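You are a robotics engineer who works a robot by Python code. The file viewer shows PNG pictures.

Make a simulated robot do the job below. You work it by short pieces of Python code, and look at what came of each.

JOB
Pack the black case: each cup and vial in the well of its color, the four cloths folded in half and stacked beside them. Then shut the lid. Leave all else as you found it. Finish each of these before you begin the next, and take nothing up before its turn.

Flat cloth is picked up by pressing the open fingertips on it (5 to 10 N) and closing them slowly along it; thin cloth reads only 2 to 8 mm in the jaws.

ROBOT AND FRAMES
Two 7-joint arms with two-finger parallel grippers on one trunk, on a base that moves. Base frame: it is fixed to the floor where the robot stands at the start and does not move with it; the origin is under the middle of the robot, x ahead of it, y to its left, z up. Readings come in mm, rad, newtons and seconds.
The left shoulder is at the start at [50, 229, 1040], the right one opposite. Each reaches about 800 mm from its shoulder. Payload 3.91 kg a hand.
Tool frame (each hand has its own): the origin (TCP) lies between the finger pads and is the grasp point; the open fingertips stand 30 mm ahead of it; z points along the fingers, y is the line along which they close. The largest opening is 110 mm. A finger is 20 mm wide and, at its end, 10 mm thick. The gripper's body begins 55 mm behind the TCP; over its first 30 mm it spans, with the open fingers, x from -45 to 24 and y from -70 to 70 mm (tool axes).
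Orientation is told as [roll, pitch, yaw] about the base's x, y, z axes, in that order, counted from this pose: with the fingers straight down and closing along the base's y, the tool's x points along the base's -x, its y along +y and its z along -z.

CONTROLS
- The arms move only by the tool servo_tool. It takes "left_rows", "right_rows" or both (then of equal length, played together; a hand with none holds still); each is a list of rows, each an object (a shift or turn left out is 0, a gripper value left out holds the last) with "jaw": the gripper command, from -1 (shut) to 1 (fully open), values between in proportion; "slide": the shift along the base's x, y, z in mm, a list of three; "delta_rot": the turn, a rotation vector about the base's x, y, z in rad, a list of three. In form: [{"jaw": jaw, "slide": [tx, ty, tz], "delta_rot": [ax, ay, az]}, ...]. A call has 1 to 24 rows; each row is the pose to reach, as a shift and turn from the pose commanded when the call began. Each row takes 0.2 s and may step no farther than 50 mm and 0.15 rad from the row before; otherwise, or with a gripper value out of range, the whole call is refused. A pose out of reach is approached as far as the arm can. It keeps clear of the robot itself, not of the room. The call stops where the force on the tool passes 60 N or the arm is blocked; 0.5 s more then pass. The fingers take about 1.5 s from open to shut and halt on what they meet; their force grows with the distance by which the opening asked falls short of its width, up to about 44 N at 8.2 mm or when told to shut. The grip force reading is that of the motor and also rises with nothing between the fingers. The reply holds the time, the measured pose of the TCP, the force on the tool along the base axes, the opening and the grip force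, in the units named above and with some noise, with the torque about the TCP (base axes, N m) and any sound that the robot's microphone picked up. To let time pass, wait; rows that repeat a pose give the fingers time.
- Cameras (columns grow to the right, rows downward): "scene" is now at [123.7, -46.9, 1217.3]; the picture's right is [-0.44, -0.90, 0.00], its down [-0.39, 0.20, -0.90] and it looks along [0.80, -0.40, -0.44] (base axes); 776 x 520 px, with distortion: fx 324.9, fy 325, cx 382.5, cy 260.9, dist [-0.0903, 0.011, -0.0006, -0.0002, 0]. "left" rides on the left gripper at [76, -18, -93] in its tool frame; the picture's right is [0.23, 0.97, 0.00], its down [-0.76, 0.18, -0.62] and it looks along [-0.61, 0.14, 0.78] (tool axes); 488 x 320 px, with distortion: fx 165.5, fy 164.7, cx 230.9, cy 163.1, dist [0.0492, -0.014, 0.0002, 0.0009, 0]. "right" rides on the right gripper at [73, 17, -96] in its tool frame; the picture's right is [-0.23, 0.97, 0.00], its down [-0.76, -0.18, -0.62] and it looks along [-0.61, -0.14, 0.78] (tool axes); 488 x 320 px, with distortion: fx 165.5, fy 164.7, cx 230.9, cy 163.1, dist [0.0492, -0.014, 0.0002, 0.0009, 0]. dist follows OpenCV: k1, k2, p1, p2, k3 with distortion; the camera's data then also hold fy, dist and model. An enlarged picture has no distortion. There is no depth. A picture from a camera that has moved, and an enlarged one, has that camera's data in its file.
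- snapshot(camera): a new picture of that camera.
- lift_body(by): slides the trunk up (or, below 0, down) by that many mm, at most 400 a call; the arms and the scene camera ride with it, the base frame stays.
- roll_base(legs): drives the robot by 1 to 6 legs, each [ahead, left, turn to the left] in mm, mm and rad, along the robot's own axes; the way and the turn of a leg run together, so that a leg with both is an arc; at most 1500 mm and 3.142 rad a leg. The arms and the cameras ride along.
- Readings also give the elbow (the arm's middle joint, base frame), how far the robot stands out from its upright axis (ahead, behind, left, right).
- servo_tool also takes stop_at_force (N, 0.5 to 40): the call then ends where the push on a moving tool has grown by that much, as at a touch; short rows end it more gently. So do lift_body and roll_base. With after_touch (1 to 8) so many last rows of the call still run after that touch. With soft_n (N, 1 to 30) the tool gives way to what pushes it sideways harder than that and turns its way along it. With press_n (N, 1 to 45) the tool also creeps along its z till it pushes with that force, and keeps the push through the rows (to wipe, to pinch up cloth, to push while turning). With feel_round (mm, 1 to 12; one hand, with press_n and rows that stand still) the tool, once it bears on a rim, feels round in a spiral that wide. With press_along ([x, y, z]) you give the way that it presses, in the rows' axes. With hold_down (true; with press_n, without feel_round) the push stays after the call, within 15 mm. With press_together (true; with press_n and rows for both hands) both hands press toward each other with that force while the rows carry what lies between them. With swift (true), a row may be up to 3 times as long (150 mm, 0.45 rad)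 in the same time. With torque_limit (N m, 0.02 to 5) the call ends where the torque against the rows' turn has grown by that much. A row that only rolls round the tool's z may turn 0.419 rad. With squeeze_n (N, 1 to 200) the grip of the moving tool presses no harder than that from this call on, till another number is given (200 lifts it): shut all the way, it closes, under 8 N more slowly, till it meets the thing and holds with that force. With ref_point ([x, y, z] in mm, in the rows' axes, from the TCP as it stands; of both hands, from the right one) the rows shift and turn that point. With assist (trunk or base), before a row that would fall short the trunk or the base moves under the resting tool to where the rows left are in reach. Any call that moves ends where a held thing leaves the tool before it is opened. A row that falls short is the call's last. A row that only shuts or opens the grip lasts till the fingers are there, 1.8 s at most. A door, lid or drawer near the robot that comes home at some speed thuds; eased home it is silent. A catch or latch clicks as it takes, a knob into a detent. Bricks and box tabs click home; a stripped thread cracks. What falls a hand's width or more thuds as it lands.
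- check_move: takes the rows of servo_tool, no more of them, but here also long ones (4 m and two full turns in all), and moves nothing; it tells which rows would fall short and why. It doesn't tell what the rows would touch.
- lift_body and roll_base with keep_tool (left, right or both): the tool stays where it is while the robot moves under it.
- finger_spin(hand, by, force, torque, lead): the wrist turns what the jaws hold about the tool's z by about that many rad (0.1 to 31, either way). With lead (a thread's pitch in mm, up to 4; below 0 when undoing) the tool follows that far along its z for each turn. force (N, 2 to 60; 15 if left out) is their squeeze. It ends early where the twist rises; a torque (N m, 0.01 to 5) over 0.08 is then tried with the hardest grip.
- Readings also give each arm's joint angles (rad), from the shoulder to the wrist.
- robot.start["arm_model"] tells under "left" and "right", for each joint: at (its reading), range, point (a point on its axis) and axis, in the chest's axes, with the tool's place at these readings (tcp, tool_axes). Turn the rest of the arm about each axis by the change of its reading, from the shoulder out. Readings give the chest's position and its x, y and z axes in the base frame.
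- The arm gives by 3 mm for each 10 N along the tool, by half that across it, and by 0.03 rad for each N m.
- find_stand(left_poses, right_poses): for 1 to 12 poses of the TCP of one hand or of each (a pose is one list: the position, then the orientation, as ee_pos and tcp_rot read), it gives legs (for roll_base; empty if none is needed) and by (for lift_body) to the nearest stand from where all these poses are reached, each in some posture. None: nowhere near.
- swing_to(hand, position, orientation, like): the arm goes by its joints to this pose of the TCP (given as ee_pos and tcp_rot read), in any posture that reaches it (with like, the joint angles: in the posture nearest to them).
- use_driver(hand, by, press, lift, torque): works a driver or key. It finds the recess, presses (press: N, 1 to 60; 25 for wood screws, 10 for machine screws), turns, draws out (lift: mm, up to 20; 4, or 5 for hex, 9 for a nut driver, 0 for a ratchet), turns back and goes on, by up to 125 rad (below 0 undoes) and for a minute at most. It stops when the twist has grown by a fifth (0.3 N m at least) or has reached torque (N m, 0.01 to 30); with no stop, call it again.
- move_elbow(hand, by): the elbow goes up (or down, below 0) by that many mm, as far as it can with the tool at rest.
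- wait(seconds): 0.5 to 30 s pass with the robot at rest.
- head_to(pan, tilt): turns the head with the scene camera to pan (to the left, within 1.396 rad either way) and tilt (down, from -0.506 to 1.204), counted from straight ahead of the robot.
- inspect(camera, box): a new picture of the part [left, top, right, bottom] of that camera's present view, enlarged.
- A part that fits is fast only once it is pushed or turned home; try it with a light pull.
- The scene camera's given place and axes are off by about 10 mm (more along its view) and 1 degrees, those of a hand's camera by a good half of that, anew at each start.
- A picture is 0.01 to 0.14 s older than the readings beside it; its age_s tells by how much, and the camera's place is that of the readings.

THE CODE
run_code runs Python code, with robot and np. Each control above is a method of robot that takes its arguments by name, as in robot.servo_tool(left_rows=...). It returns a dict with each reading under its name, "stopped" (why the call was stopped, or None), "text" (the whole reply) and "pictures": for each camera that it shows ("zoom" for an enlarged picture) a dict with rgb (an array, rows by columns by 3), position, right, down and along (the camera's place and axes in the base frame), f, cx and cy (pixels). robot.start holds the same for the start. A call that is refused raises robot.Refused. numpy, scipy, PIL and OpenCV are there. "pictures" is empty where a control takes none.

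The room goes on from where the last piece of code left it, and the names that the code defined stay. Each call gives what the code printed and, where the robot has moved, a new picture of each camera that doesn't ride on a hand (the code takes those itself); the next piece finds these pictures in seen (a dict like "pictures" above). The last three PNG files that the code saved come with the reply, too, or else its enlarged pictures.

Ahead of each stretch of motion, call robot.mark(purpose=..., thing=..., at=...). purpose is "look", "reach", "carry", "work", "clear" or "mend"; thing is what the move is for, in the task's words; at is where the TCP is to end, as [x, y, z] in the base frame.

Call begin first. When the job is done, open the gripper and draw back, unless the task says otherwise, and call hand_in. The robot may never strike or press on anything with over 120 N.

Request:
begin()

```text
The code runs in /workdir/runs/start0.
clock: 0.0
left_ee_pos: [418.7, 3.4, 1096.6]
left_tcp_rot: [0.0, -0.004, 0.01]
left_force: [0.0, 0.0, 0.0]
left_wrist_torque: [0.0, 0.0, 0.0]
left_grip_width: 110.0
left_grip_force: 0.1
left_joint angles: [2.278, 0.194, -1.738, 1.372, -0.89, 1.691, -1.969]
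left_elbow: [285.9, 269.0, 1236.9]
right_ee_pos: [352.4, -373.2, 1168.9]
right_tcp_rot: [-0.004, 0.0, 0.003]
right_force: [0.0, 0.0, 0.0]
right_wrist_torque: [0.0, 0.0, 0.0]
right_grip_width: 110.0
right_grip_force: 0.1
right_joint angles: [-0.112, 2.26, 0.595, 1.557, -0.841, 1.925, -2.768]
right_elbow: [90.1, -461.1, 1242.8]
trunk travel left (down, up): [-260.0, 243.0]
robot x, y, heading: [-0.3, 0.9, 0.0]
stands out: [460.0, 300.0, 330.0, 530.0]
chest position: [0.1, 0.0, 1039.7]
chest axes: [[1.0, 0.0, 0.0], [0.0, 1.0, 0.0], [0.0, 0.0, 1.0]]
head pan, tilt: [-0.461, 0.456]
at 0 s; pictures: scene
```

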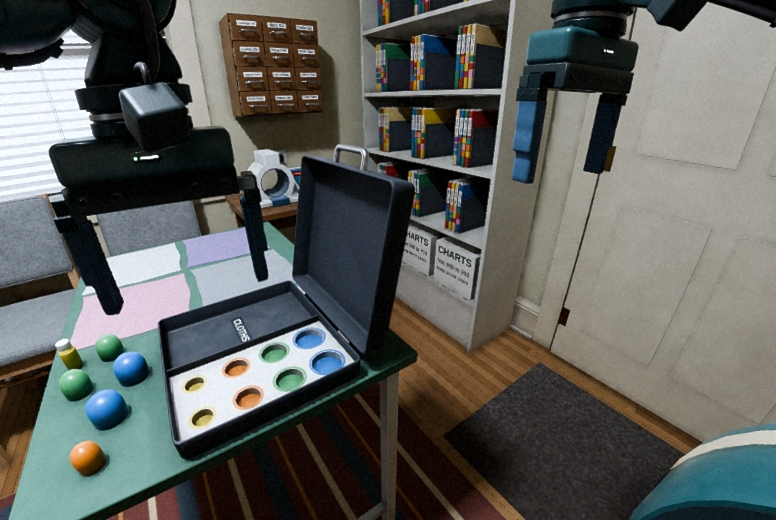

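```python
import json
from PIL import Image
print({k:(v if k not in('pictures','arm_model') else '...') for k,v in robot.start.items()})
print(robot.start['arm_model'])
P={}
for c in ['scene','left','right']:
    r=robot.snapshot(camera=c)
    p=r['pictures'][c]; P[c]=p
    print(c,{k:v for k,v in p.items() if k!='rgb'})
    im=Image.fromarray(p['rgb']); im.resize((im.width*2,im.height*2),Image.LANCZOS).save(f'{c}0.png')
```

```text
{'stopped': None, 'text': 'clock: 0.0\nleft_ee_pos: [418.7, 3.4, 1096.6]\nleft_tcp_rot: [0.0, -0.004, 0.01]\nleft_force: [0.0, 0.0, 0.0]\nleft_wrist_torque: [0.0, 0.0, 0.0]\nleft_grip_width: 110.0\nleft_grip_force: 0.1\nleft_joint angles: [2.278, 0.194, -1.738, 1.372, -0.89, 1.691, -1.969]\nleft_elbow: [285.9, 269.0, 1236.9]\nright_ee_pos: [352.4, -373.2, 1168.9]\nright_tcp_rot: [-0.004, 0.0, 0.003]\nright_force: [0.0, 0.0, 0.0]\nright_wrist_torque: [0.0, 0.0, 0.0]\nright_grip_width: 110.0\nright_grip_force: 0.1\nright_joint angles: [-0.112, 2.26, 0.595, 1.557, -0.841, 1.925, -2.768]\nright_elbow: [90.1, -461.1, 1242.8]\ntrunk travel left (down, up): [-260.0, 243.0]\nrobot x, y, heading: [-0.3, 0.9, 0.0]\nstands out: [460.0, 300.0, 330.0, 530.0]\nchest position: [0.1, 0.0, 1039.7]\nchest axes: [[1.0, 0.0, 0.0], [0.0, 1.0, 0.0], [0.0, 0.0, 1.0]]\nhead pan, tilt: [-0.461, 0.456]', 'clock': 0.0, 'left_ee_pos': [418.7, 3.4, 1096.6], 'left_tcp_rot': [0.0, -0.004, 0.01], 'left_force': [0.0, 0.0, 0.0], 'left_wrist_torque': [0.0, 0.0, 0.0], 'left_grip_width': 110.0, 'left_grip_force': 0.1, 'left_joint angles': [2.278, 0.194, -1.738, 1.372, -0.89, 1.691, -1.969], 'left_elbow': [285.9, 269.0, 1236.9], 'right_ee_pos': [352.4, -373.2, 1168.9], 'right_tcp_rot': [-0.004, 0.0, 0.003], 'right_force': [0.0, 0.0, 0.0], 'right_wrist_torque': [0.0, 0.0, 0.0], 'right_grip_width':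 110.0, 'right_grip_force': 0.1, 'right_joint angles': [-0.112, 2.26, 0.595, 1.557, -0.841, 1.925, -2.768], 'right_elbow': [90.1, -461.1, 1242.8], 'trunk travel left (down, up)': [-260.0, 243.0], 'robot x, y, heading': [-0.3, 0.9, 0.0], 'stands out': [460.0, 300.0, 330.0, 530.0], 'chest position': [0.1, 0.0, 1039.7], 'chest axes': [[1.0, 0.0, 0.0], [0.0, 1.0, 0.0], [0.0, 0.0, 1.0]], 'head pan, tilt': [-0.461, 0.456], 'pictures': '...', 'arm_model': '...'}
{'left': {'at': [2.27853, 0.19303, -1.73852, 1.37253, -0.89029, 1.69122, -1.9696], 'range': [[-1.15192, 2.96706], [-0.40143, 2.56563], [-2.56563, 2.56563], [0.03491, 2.51327], [-2.86234, 2.86234], [-2.00713, 2.00713], [-3.00197, 3.00197]], 'point': [[50.0, 164.6, 0.0], [50.0, 229.0, 0.0], [119.4, 246.8, 59.3], [286.2, 269.1, 197.7], [337.7, 189.3, 221.9], [418.1, 3.4, 246.8], [418.3, 3.4, 191.8]], 'axis': [[0.0, -1.0, 0.0], [-0.6501, 0.0, 0.7599], [-0.7457, -0.1919, -0.638], [0.6166, 0.1638, -0.77], [-0.3942, 0.9109, -0.1219], [0.9176, 0.3975, 0.0023], [-0.0029, 0.0008, 1.0]], 'slides': [False, False, False, False, False, False, False], 'tcp': [418.7, 3.3, 56.8], 'tool_axes': [[-0.9999, -0.01, -0.0028], [-0.01, 0.9999, -0.0008], [0.0029, -0.0008, -1.0]]}, 'right': {'at': [-0.11205, 2.26055, 0.59516, 1.55666, -0.84107, 1.92475, -2.76844], 'range': [[-1.15192, 2.96706], [-0.40143, 2.56563], [-2.56563, 2.56563], [0.03491, 2.51327], [-2.86234, 2.86234], [-2.00713, 2.00713], [-3.00197, 3.00197]], 'point': [[50.0, -164.6, 0.0], [50.0, -229.0, 0.0], [56.6, -300.7, 58.8], [89.5, -461.0, 202.8], [174.4, -443.3, 248.5], [352.3, -372.8, 319.1], [352.4, -372.9, 264.1]], 'axis': [[0.0, -1.0, 0.0], [-0.9937, 0.0, 0.1119], [0.0712, -0.7714, 0.6324], [-0.4856, 0.527, 0.6975], [0.8722, 0.3458, 0.346], [-0.3676, 0.93, -0.0028], [0.0005,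 -0.0028, -1.0]], 'slides': [False, False, False, False, False, False, False], 'tcp': [352.4, -373.3, 129.1], 'tool_axes': [[-1.0, -0.0033, -0.0005], [-0.0033, 1.0, -0.0028], [0.0005, -0.0028, -1.0]]}}
scene {'position': array([ 123.7,  -46.9, 1217.3]), 'right': array([-0.4446, -0.8957,  0.    ]), 'down': array([-0.3941,  0.1957, -0.898 ]), 'along': array([ 0.8043, -0.3993, -0.44  ]), 'f': 324.9, 'cx': 382.5, 'cy': 260.9, 'fy': 325.0, 'dist': array([-0.0903,  0.011 , -0.0006, -0.0002,  0.    ]), 'model': 'radial', 'age_s': 0.115}
left {'position': array([ 342.9,  -15.3, 1188.4]), 'right': array([-0.2379,  0.9713, -0.0013]), 'down': array([0.7575, 0.1864, 0.6257]), 'along': array([ 0.608 ,  0.1478, -0.78  ]), 'f': 165.5, 'cx': 230.9, 'cy': 163.1, 'fy': 164.7, 'dist': array([ 0.0492, -0.014 ,  0.0002,  0.0009,  0.    ]), 'model': 'radial', 'age_s': 0.111}
right {'position': array([ 279.9, -355.6, 1264.5]), 'right': array([ 0.2228,  0.9749, -0.002 ]), 'down': array([ 0.7618, -0.1728,  0.6244]), 'along': array([ 0.6083, -0.1407, -0.7811]), 'f': 165.5, 'cx': 230.9, 'cy': 163.1, 'fy': 164.7, 'dist': array([ 0.0492, -0.014 ,  0.0002,  0.0009,  0.    ]), 'model': 'radial', 'age_s': 0.114}
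at 0 s; pictures: scene0.png, left0.png, right0.png
```

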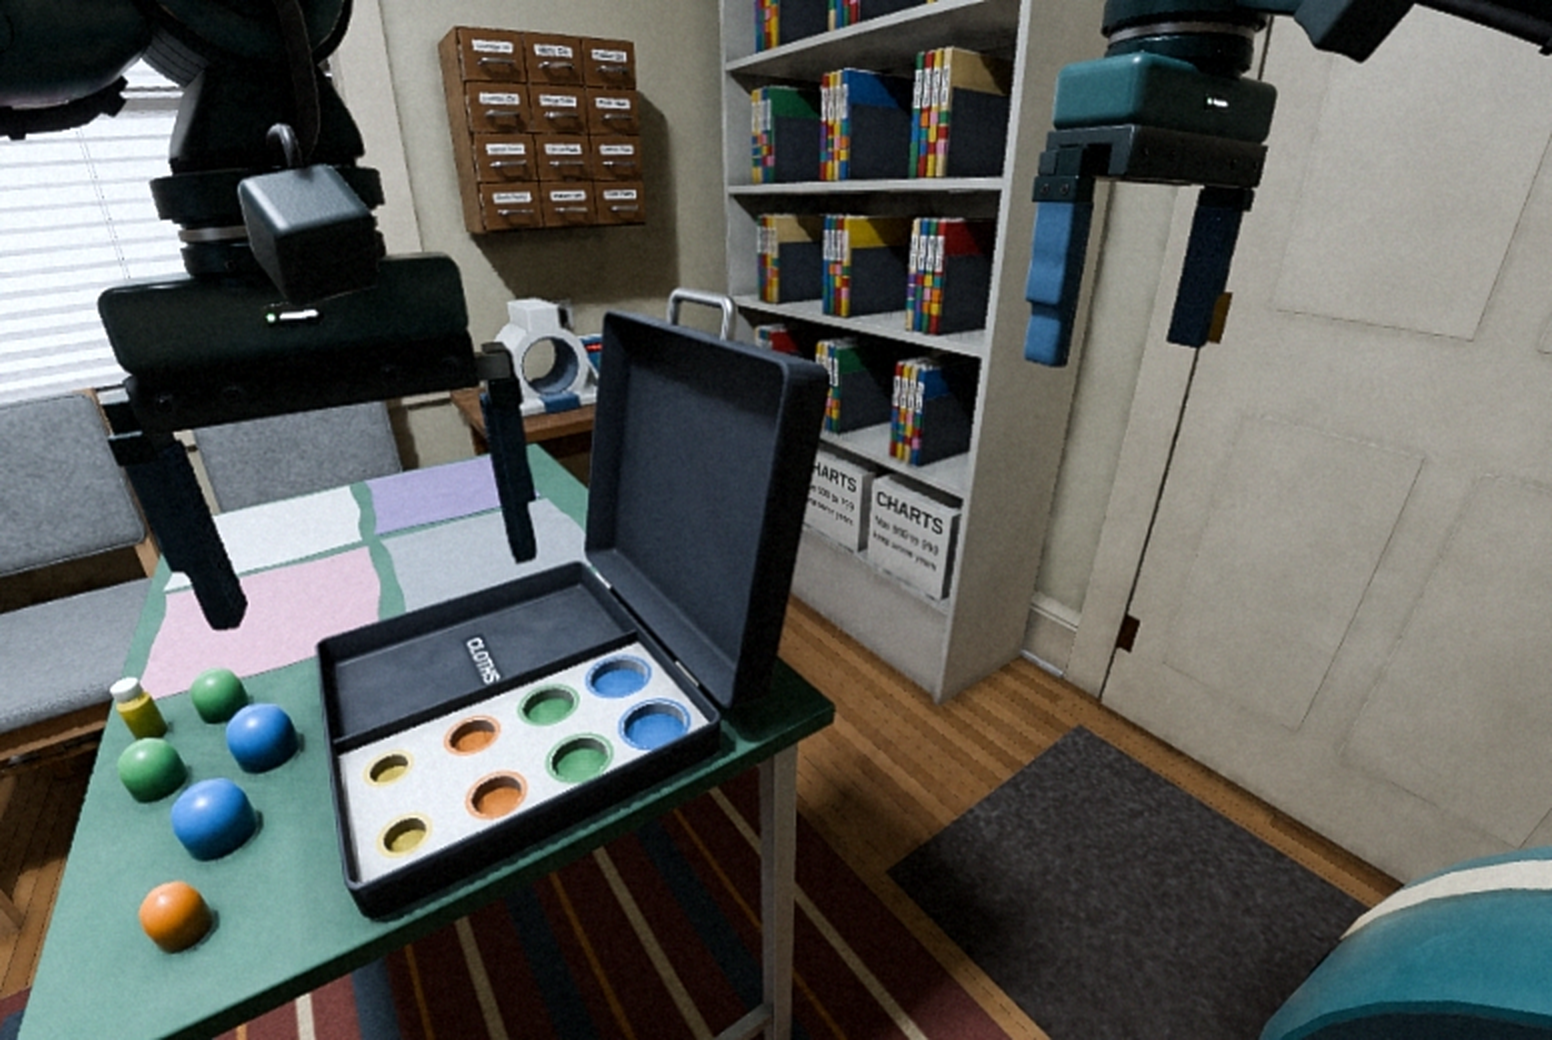

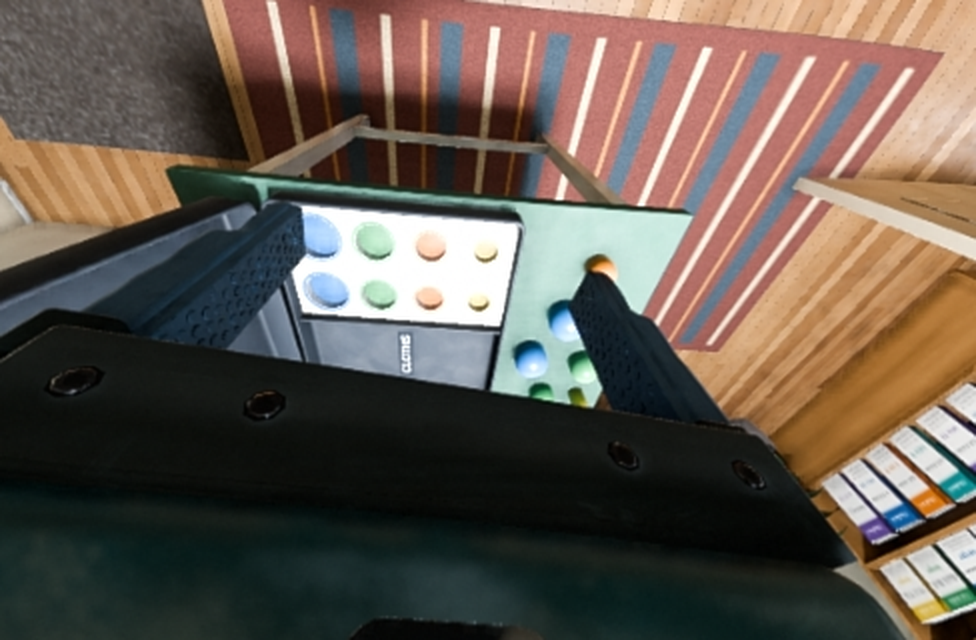

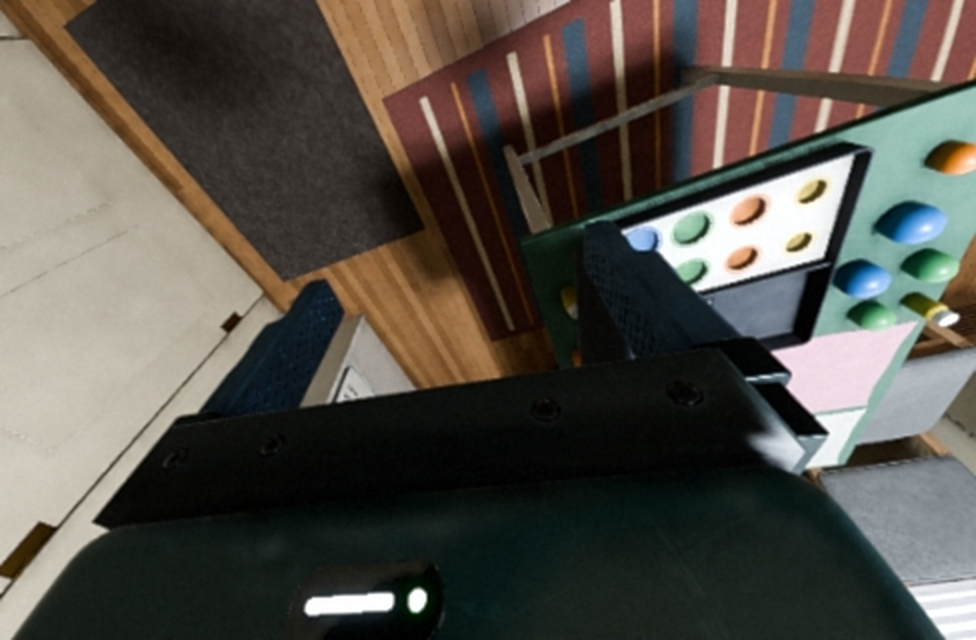

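```python
import cv2
def Kd(p):
    K=np.array([[p['f'],0,p['cx']],[0,p.get('fy',p['f']),p['cy']],[0,0,1.]])
    d=np.array(p.get('dist',np.zeros(5)),float) if p.get('dist') is not None else np.zeros(5)
    return K,d
def Rm(p):
    R=np.array([p['right'],p['down'],p['along']],float).T
    u,s,vt=np.linalg.svd(R); return u@vt
def ray(p,u,v):
    K,d=Kd(p)
    x=cv2.undistortPointsIter(np.array([[[u,v]]],float),K,d,None,None,(3,100,1e-9))[0,0]
    r=Rm(p)@np.array([x[0],x[1],1.]); return r/np.linalg.norm(r)
def onz(p,u,v,z):
    r=ray(p,u,v); o=np.array(p['position'],float); return o+r*(z-o[2])/r[2]
def proj(p,X):
    K,d=Kd(p); X=np.atleast_2d(np.array(X,float))
    c=(X-np.array(p['position']))@Rm(p)
    uv,_=cv2.projectPoints(c.reshape(-1,1,3),np.zeros(3),np.zeros(3),K,d)
    return uv.reshape(-1,2)
def tri(obs):
    A=np.zeros((3,3));b=np.zeros(3)
    for p,u,v in obs:
        r=ray(p,u,v);M=np.eye(3)-np.outer(r,r);A+=M;b+=M@np.array(p['position'])
    X=np.linalg.solve(A,b)
    e=[np.linalg.norm(np.cross(X-np.array(p['position']),ray(p,u,v))) for p,u,v in obs]
    return X,np.round(e,1)
def zoom(cam,box,name):
    r=robot.inspect(camera=cam,box=box); p=r['pictures']['zoom']
    Image.fromarray(p['rgb']).save(name+'.png'); P[name]=p
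    print(name,p['rgb'].shape,p['f'],p['cx'],p['cy'])
    return p
np.set_printoptions(suppress=True,precision=1,linewidth=150)
zoom('scene',[30,310,200,490],'z1'); zoom('scene',[140,260,400,470],'z2'); zoom('right',[250,100,330,200],'z3')
```

```text
z1 (519, 776, 3) 768.7 1101.7 -120.2
z2 (519, 776, 3) 729.9 667.2 1.9
z3 (321, 488, 3) 531.8 57.0 202.1
at 0 s; pictures: z1.png, z2.png, z3.png
```

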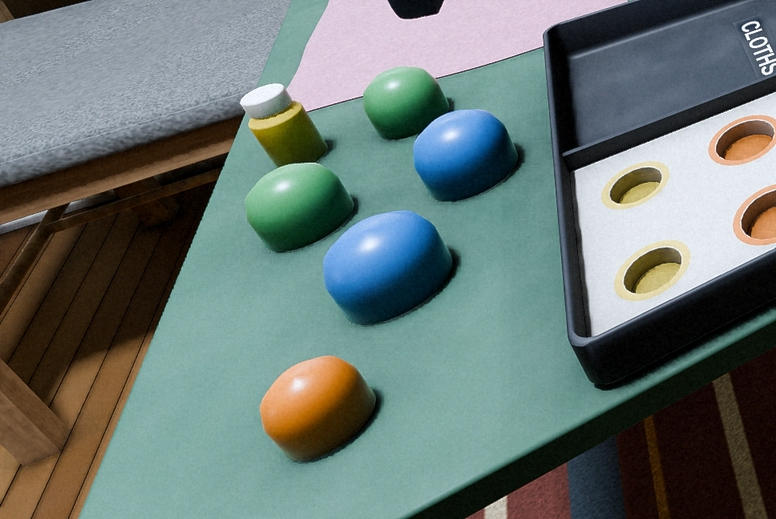

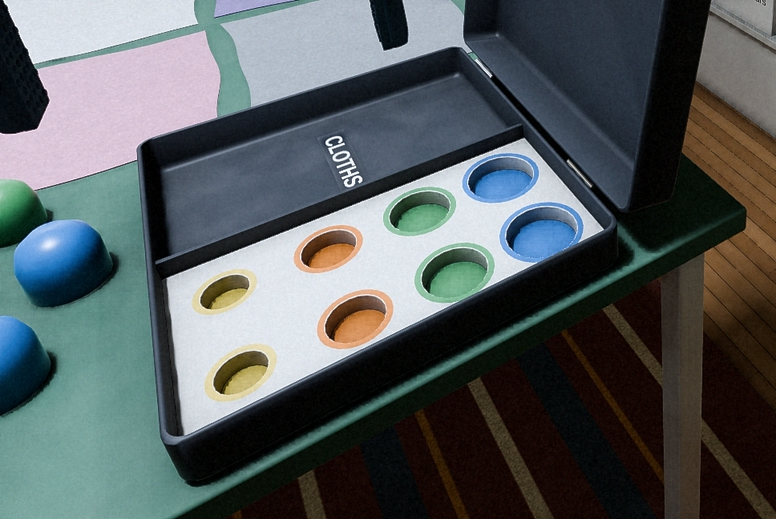

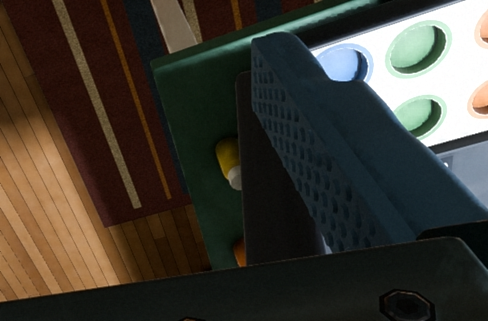

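```python
S,L,Rr=P['scene'],P['left'],P['right']
h=lambda a,b:((a+.5)/2-.5,(b+.5)/2-.5)
W={'yn':[(404,835),(485,250),(811,191)],'yf':[(388,768),(478,300),(797,241)],'on':[(496,796),(430,245),(748,209)],'of':[(472,736),(429,298),(741,258)],'gn':[(580,760),(374,240),(691,228)],'gf':[(549,705),(379,294),(690,272)],'bn':[(654,724),(320,235)],'bf':[(618,677),(326,290)]}
for k,v in W.items():
    print(k,*tri([(p,*h(*q)) for p,q in zip([S,L,Rr],v)]))
print('tablecorner near right',*tri([(S,*h(833,706)),(L,*h(168,167)),(Rr,*h(522,238))]))
zoom('left',[130,85,320,210],'z4'); zoom('right',[330,60,488,200],'z5'); zoom('scene',[60,210,310,360],'z6')
```

```text
yn [517.8  55.  804.8] [3.3 2.4 2.2]
yf [593.2  66.5 804.3] [5.  2.6 3.7]
on [527.4 -13.4 803.8] [4.4 2.  3.5]
of [605.9  -1.1 803. ] [4.1 2.  3.4]
gn [537.8 -81.8 803.6] [4.  2.5 2.9]
gf [613.7 -69.7 805.6] [4.8 2.5 4.3]
bn [ 538.2 -142.6  820. ] [4.5 4.5]
bf [ 612.6 -133.9  821.1] [1.7 1.7]
tablecorner near right [ 512.8 -312.2  786.4] [7.9 5.3 8.6]
z4 (321, 488, 3) 426.2 258.9 200.1
z5 (321, 488, 3) 387.4 -107.6 235.7
z6 (519, 776, 3) 882.3 973.7 185.5
at 0 s; pictures: z4.png, z5.png, z6.png
```

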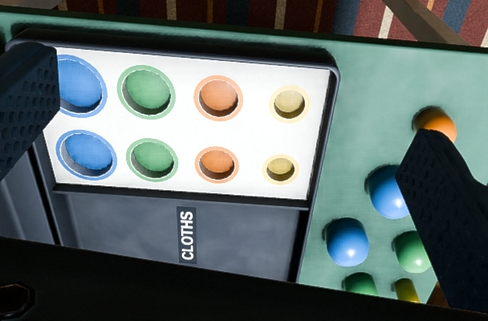

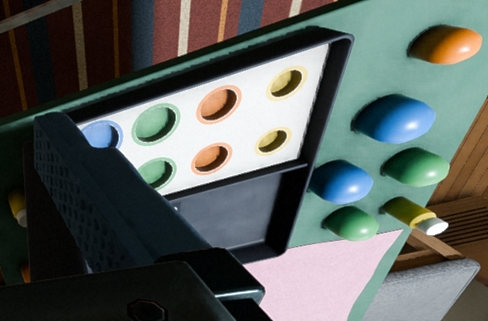

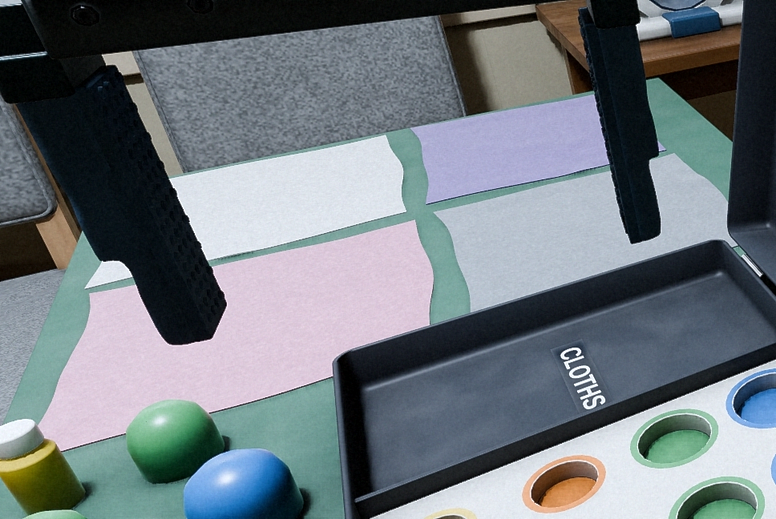

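```python
from PIL import ImageDraw
def ortho(p,z,x0,x1,y0,y1,s=1.0,name=None,grid=100):
    # picture: up = +x, left = +y
    H=int((x1-x0)*s);Wd=int((y1-y0)*s)
    xs=x1-(np.arange(H)+.5)/s; ys=y1-(np.arange(Wd)+.5)/s
    X,Y=np.meshgrid(xs,ys,indexing='ij')
    Pts=np.stack([X,Y,np.full_like(X,z)],-1).reshape(-1,3)
    c=(Pts-np.array(p['position']))@Rm(p)
    K,d=Kd(p)
    xn=c[:,0]/c[:,2];yn=c[:,1]/c[:,2];r2=xn*xn+yn*yn
    k=1+d[0]*r2+d[1]*r2*r2
    xd=xn*k+2*d[2]*xn*yn+d[3]*(r2+2*xn*xn); yd=yn*k+d[2]*(r2+2*yn*yn)+2*d[3]*xn*yn
    u=K[0,0]*xd+K[0,2];v=K[1,1]*yd+K[1,2]
    bad=(c[:,2]<=0)|(r2>4.5);u[bad]=-10;v[bad]=-10
    im=cv2.remap(np.ascontiguousarray(p['rgb']),u.reshape(H,Wd).astype('f4'),v.reshape(H,Wd).astype('f4'),cv2.INTER_CUBIC)
    raw=im.copy()
    if name:
        I=Image.fromarray(im);D=ImageDraw.Draw(I,'RGBA')
        if grid:
            for x in range(int(np.ceil(x0/grid))*grid,int(x1)+1,grid):
                D.line([(0,(x1-x)*s),(Wd,(x1-x)*s)],fill=(255,255,0,90));D.text((2,(x1-x)*s),str(x),fill=(255,0,0,255))
            for y in range(int(np.ceil(y0/grid))*grid,int(y1)+1,grid):
                D.line([((y1-y)*s,0),((y1-y)*s,H)],fill=(255,255,0,90));D.text(((y1-y)*s+2,2),str(y),fill=(255,0,0,255))
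        I.save(name+'.png')
    return raw
ortho(S,780,400,1500,-450,500,1.0,'o1');ortho(Rr,780,400,1500,-450,500,1.0,'o2');ortho(L,0,-300,1500,-900,1200,.5,'o3')
```

```text
at 0 s; pictures: o1.png, o2.png, o3.png
```

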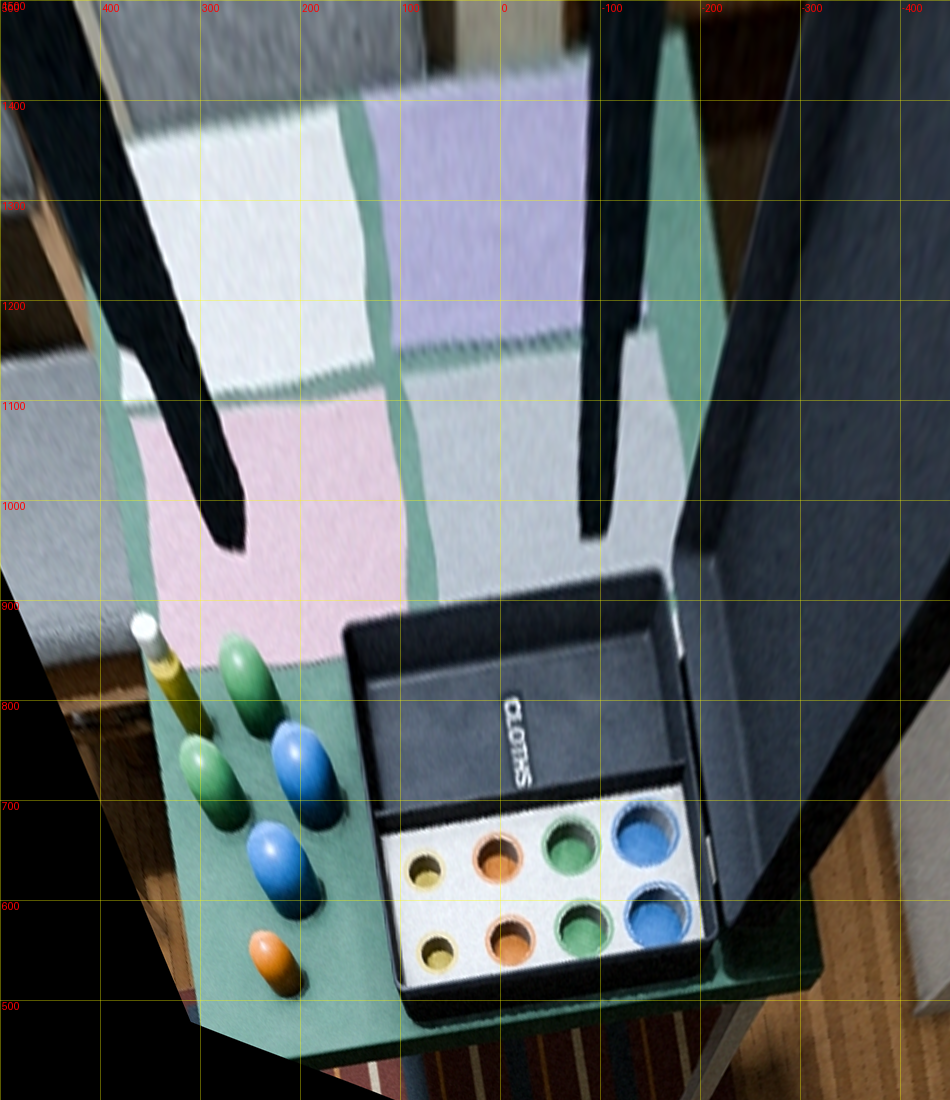

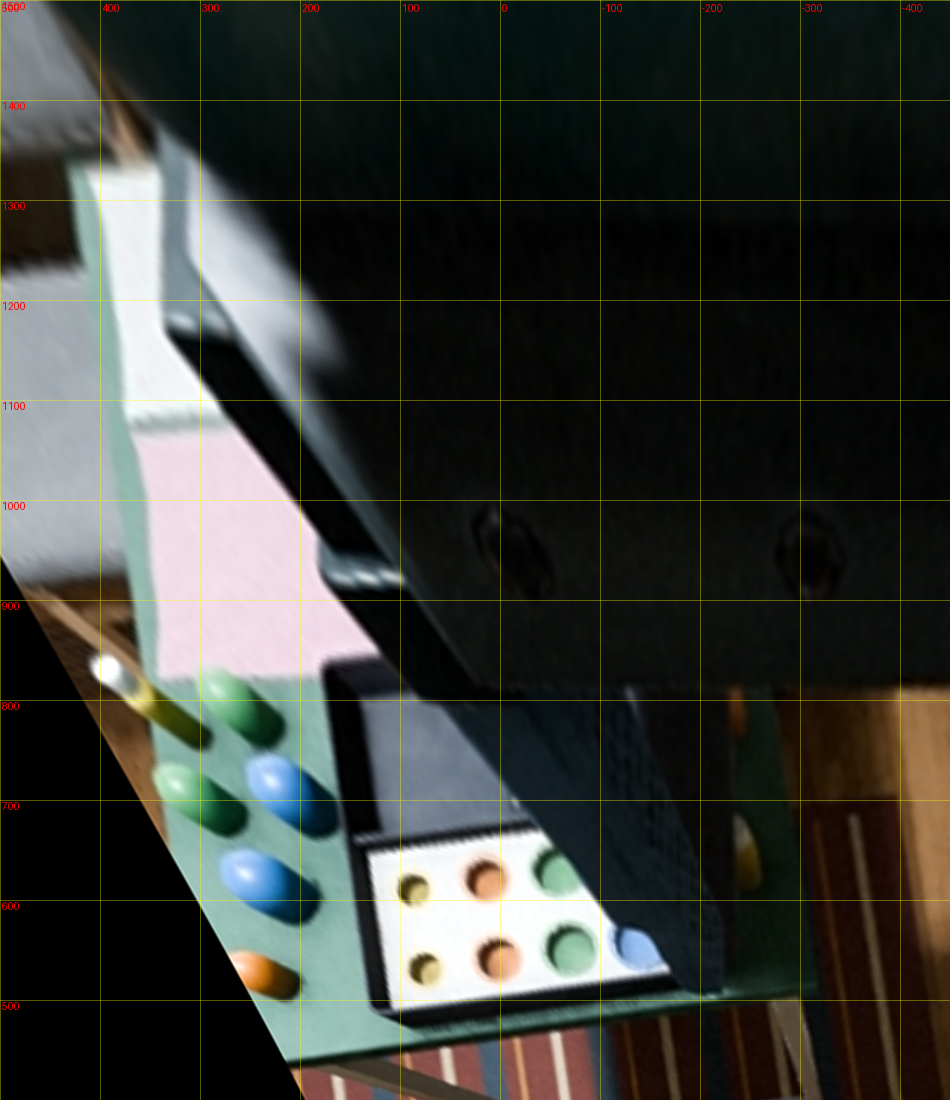

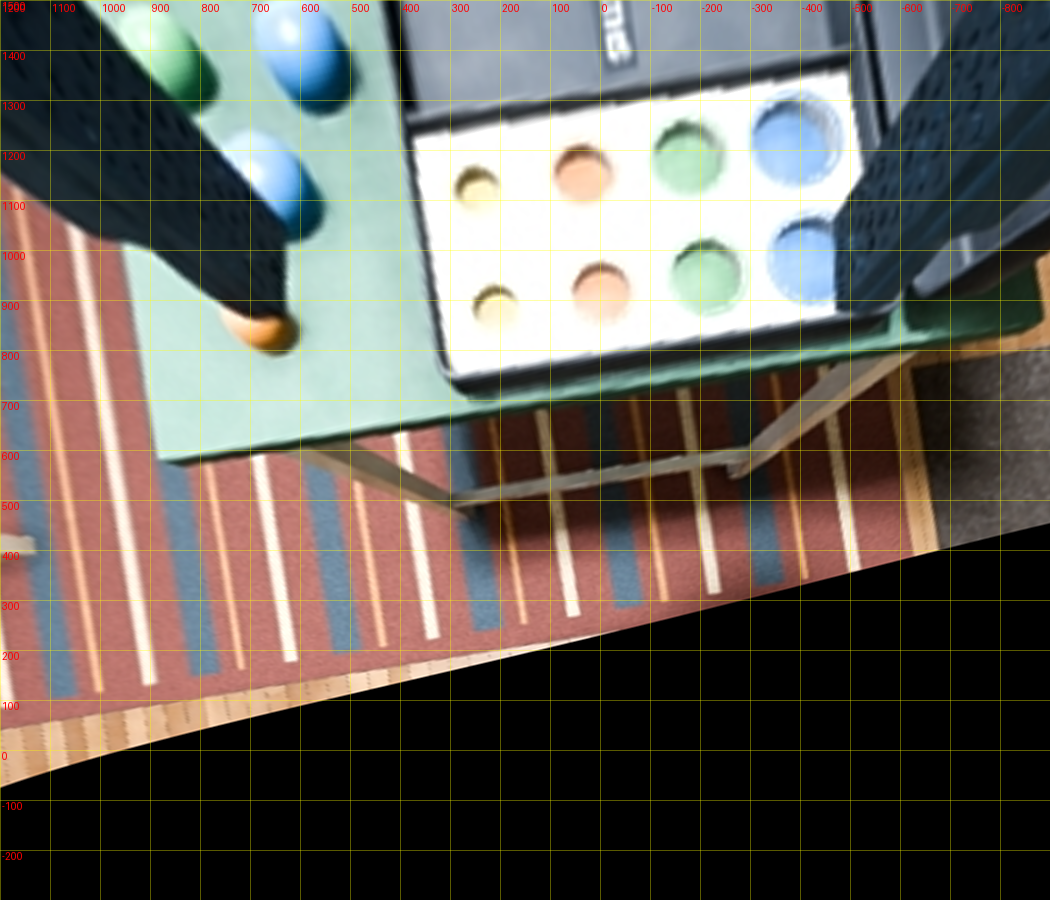

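```python
robot.mark(purpose='look',thing='floor beside the table',at=robot.start['left_ee_pos'])
r=robot.head_to(pan=0.75,tilt=0.75)
print(r['text'])
def snap(c,name,scale=2):
    p=robot.snapshot(camera=c)['pictures'][c];P[name]=p
    im=Image.fromarray(p['rgb']); im.resize((im.width*scale,im.height*scale),Image.LANCZOS).save(name+'.png');return p
S1=snap('scene','s1')
ortho(S1,0,-600,2200,-600,2200,.35,'o1',grid=200)
```

```text
clock: 1.8
left_ee_pos: [418.7, 3.4, 1096.6]
left_tcp_rot: [0.0, -0.004, 0.01]
left_force: [0.1, -0.1, -0.1]
left_wrist_torque: [0.01, 0.01, 0.0]
left_grip_width: 110.0
left_grip_force: 0.0
left_joint angles: [2.278, 0.194, -1.738, 1.372, -0.89, 1.691, -1.969]
left_elbow: [285.9, 269.0, 1236.9]
right_ee_pos: [352.4, -373.2, 1168.9]
right_tcp_rot: [-0.004, 0.0, 0.003]
right_force: [0.2, 0.0, 0.1]
right_wrist_torque: [0.0, 0.02, 0.0]
right_grip_width: 110.0
right_grip_force: 0.0
right_joint angles: [-0.112, 2.26, 0.595, 1.557, -0.841, 1.925, -2.768]
right_elbow: [90.1, -461.1, 1242.8]
trunk travel left (down, up): [-260.0, 243.0]
robot x, y, heading: [-0.3, 0.9, 0.0]
stands out: [460.0, 300.0, 330.0, 530.0]
chest position: [0.1, 0.0, 1039.7]
chest axes: [[1.0, 0.0, 0.0], [0.0, 1.0, 0.0], [0.0, 0.0, 1.0]]
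head pan, tilt: [0.752, 0.749]
at 2 s; pictures: scene, s1.png, o1.png
```

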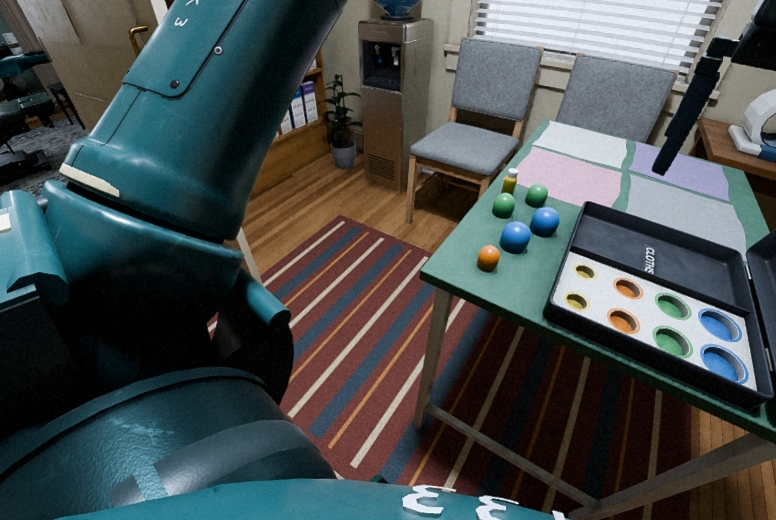

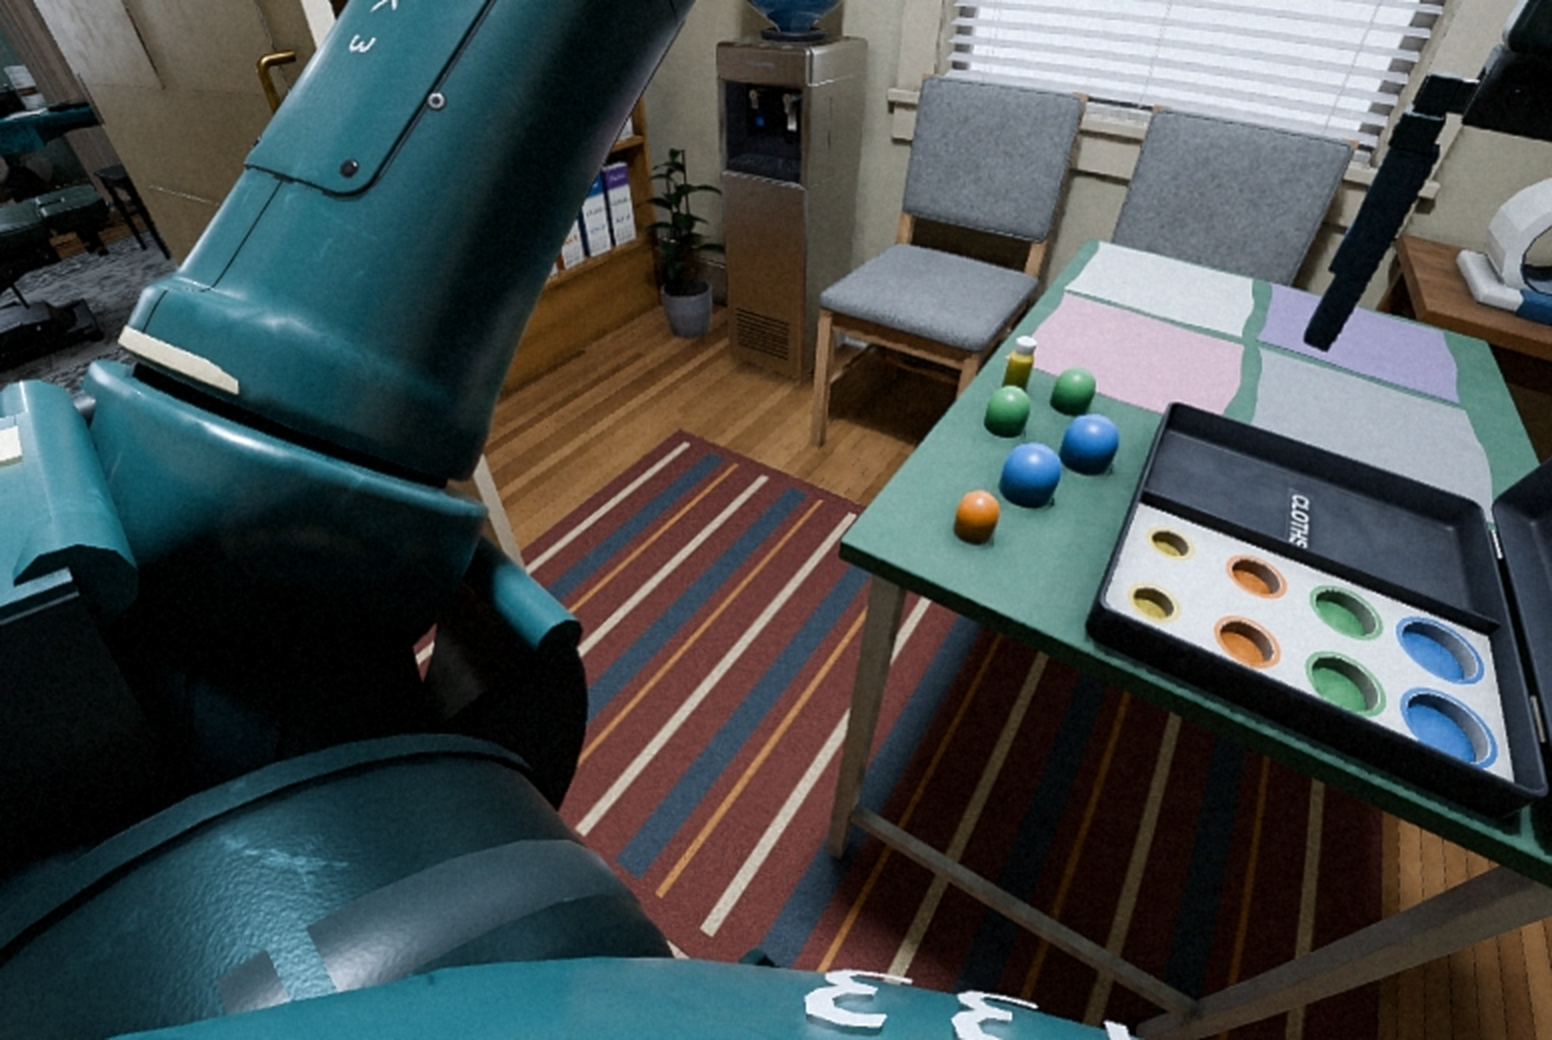

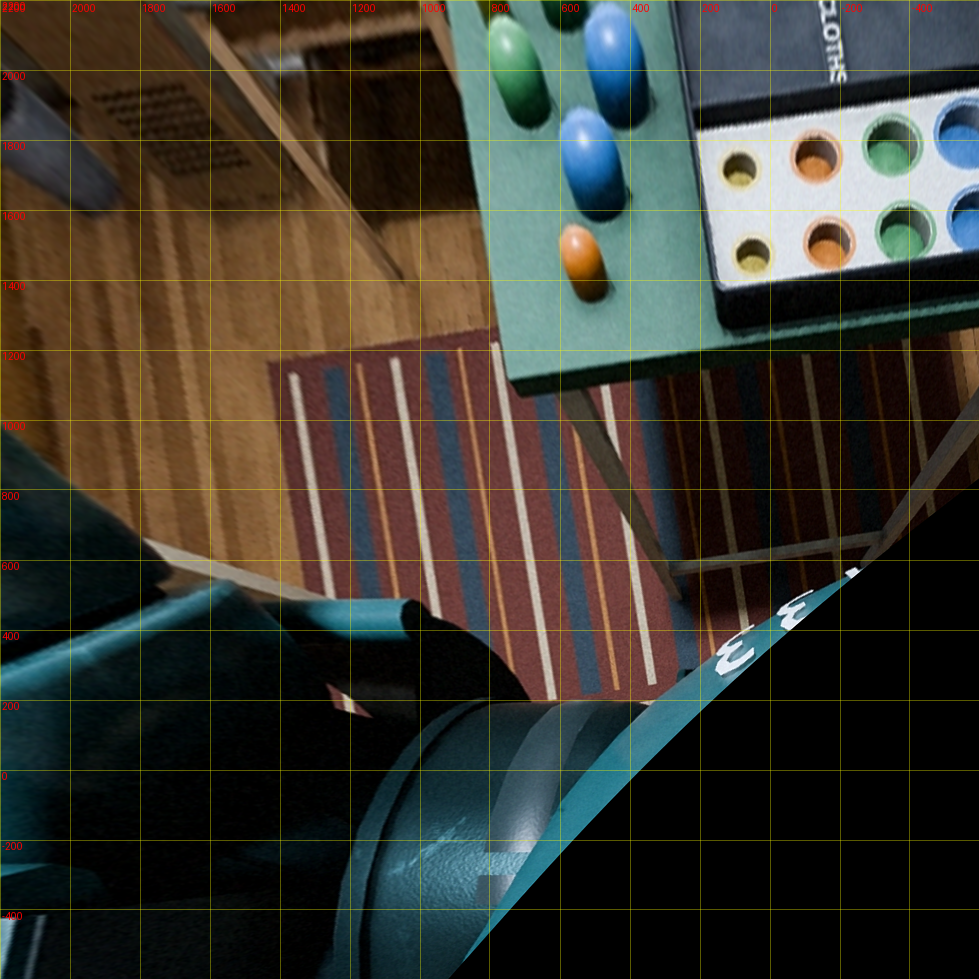

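```python
print({k:v for k,v in S1.items() if k!='rgb'})
zoom('scene',[450,160,600,280],'a1'); zoom('scene',[540,235,776,410],'a2'); zoom('scene',[500,100,776,270],'a3')
print('lid far top rim',*tri([(S,*h(606,314)),(S,*h(606,314)),(Rr,*h(600,330))]))
for n,q in {'shelf corner':(938,700),'wall/shelf':(1022,660),'door hinge':(1100,700),'mat':(888,875),'mat2':(1080,727)}.items(): print(n,onz(S,*h(*q),0))
```

```text
{'position': array([  98. ,   64.2, 1187.9]), 'right': array([ 0.7, -0.7,  0. ]), 'down': array([-0.5, -0.5, -0.7]), 'along': array([ 0.5,  0.5, -0.7]), 'f': 324.9, 'cx': 382.5, 'cy': 260.9, 'fy': 325.0, 'dist': array([-0.1,  0. , -0. , -0. ,  0. ]), 'model': 'radial', 'age_s': 0.118}
a1 (519, 776, 3) 1337.9 -223.4 436.6
a2 (519, 776, 3) 820.1 -401.4 74.3
a3 (519, 776, 3) 729.3 -267.0 459.7
lid far top rim [ 493.3 -186.9 1130.5] [ 62.6  62.6 125.2]
shelf corner [ 1140.2 -1082.5     0. ]
wall/shelf [ 1161.1 -1424.3     0. ]
door hinge [  924.7 -1486.2     0. ]
mat [ 765.1 -645.8    0. ]
mat2 [  878.4 -1349.1     0. ]
at 2 s; pictures: a1.png, a2.png, a3.png
```

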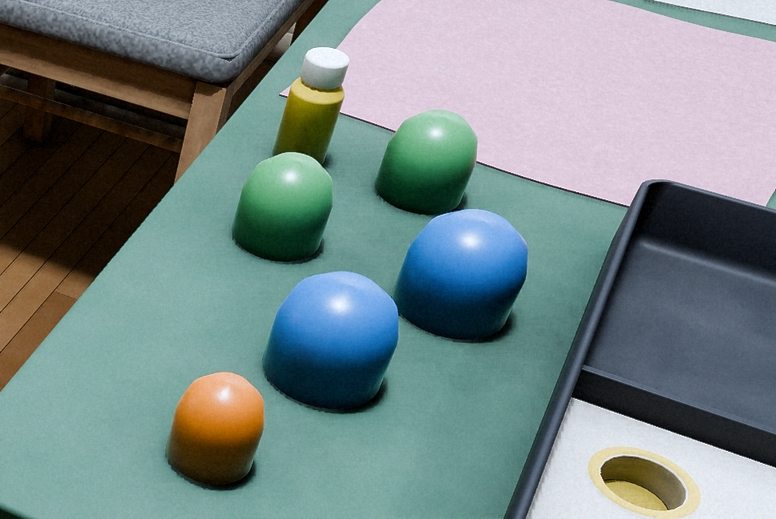

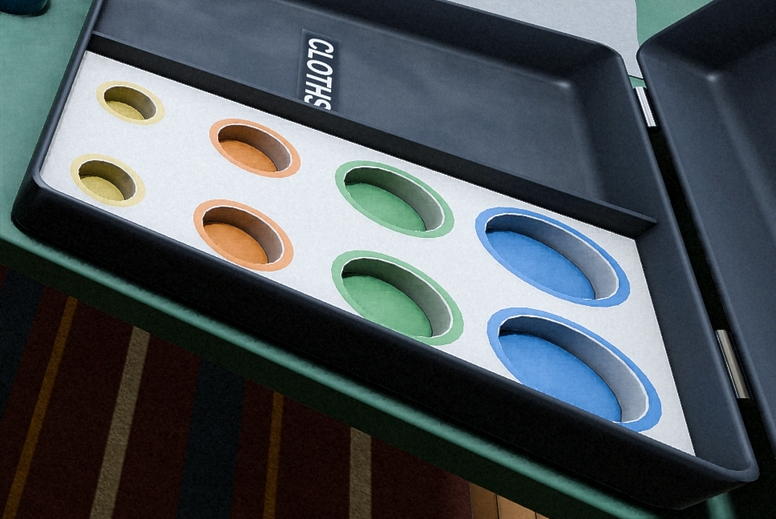

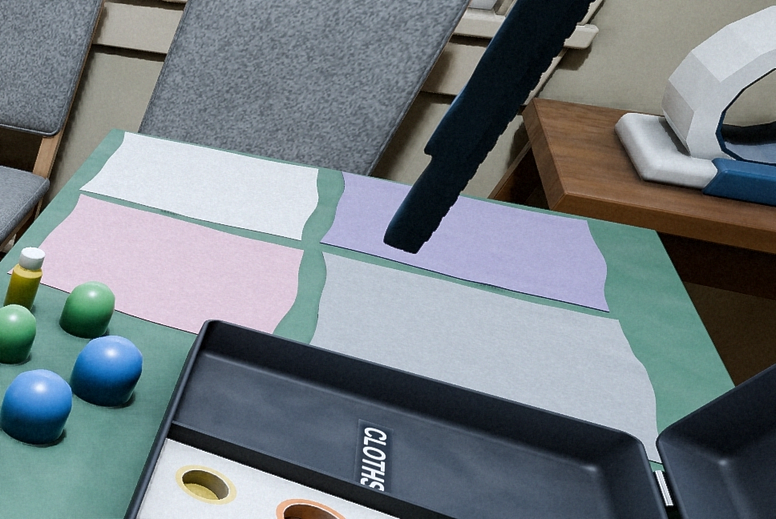

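```python
robot.mark(purpose='look',thing='gap between base and table',at=robot.start['left_ee_pos'])
r=robot.head_to(pan=0.0,tilt=1.05)
S2=snap('scene','s2')
np.set_printoptions(suppress=True,precision=3,linewidth=150)
print({k:v for k,v in S2.items() if k!='rgb'})
ortho(S2,0,-100,1200,-900,900,.6,'o1',grid=100)
```

```text
{'position': array([ 103.1,    0.1, 1162.2]), 'right': array([ 0.001, -1.   ,  0.   ]), 'down': array([-0.868, -0.001, -0.496]), 'along': array([ 0.496,  0.001, -0.868]), 'f': 324.9, 'cx': 382.5, 'cy': 260.9, 'fy': 325.0, 'dist': array([-0.09 ,  0.011, -0.001, -0.   ,  0.   ]), 'model': 'radial', 'age_s': 0.112}
at 3 s; pictures: scene, s2.png, o1.png
```

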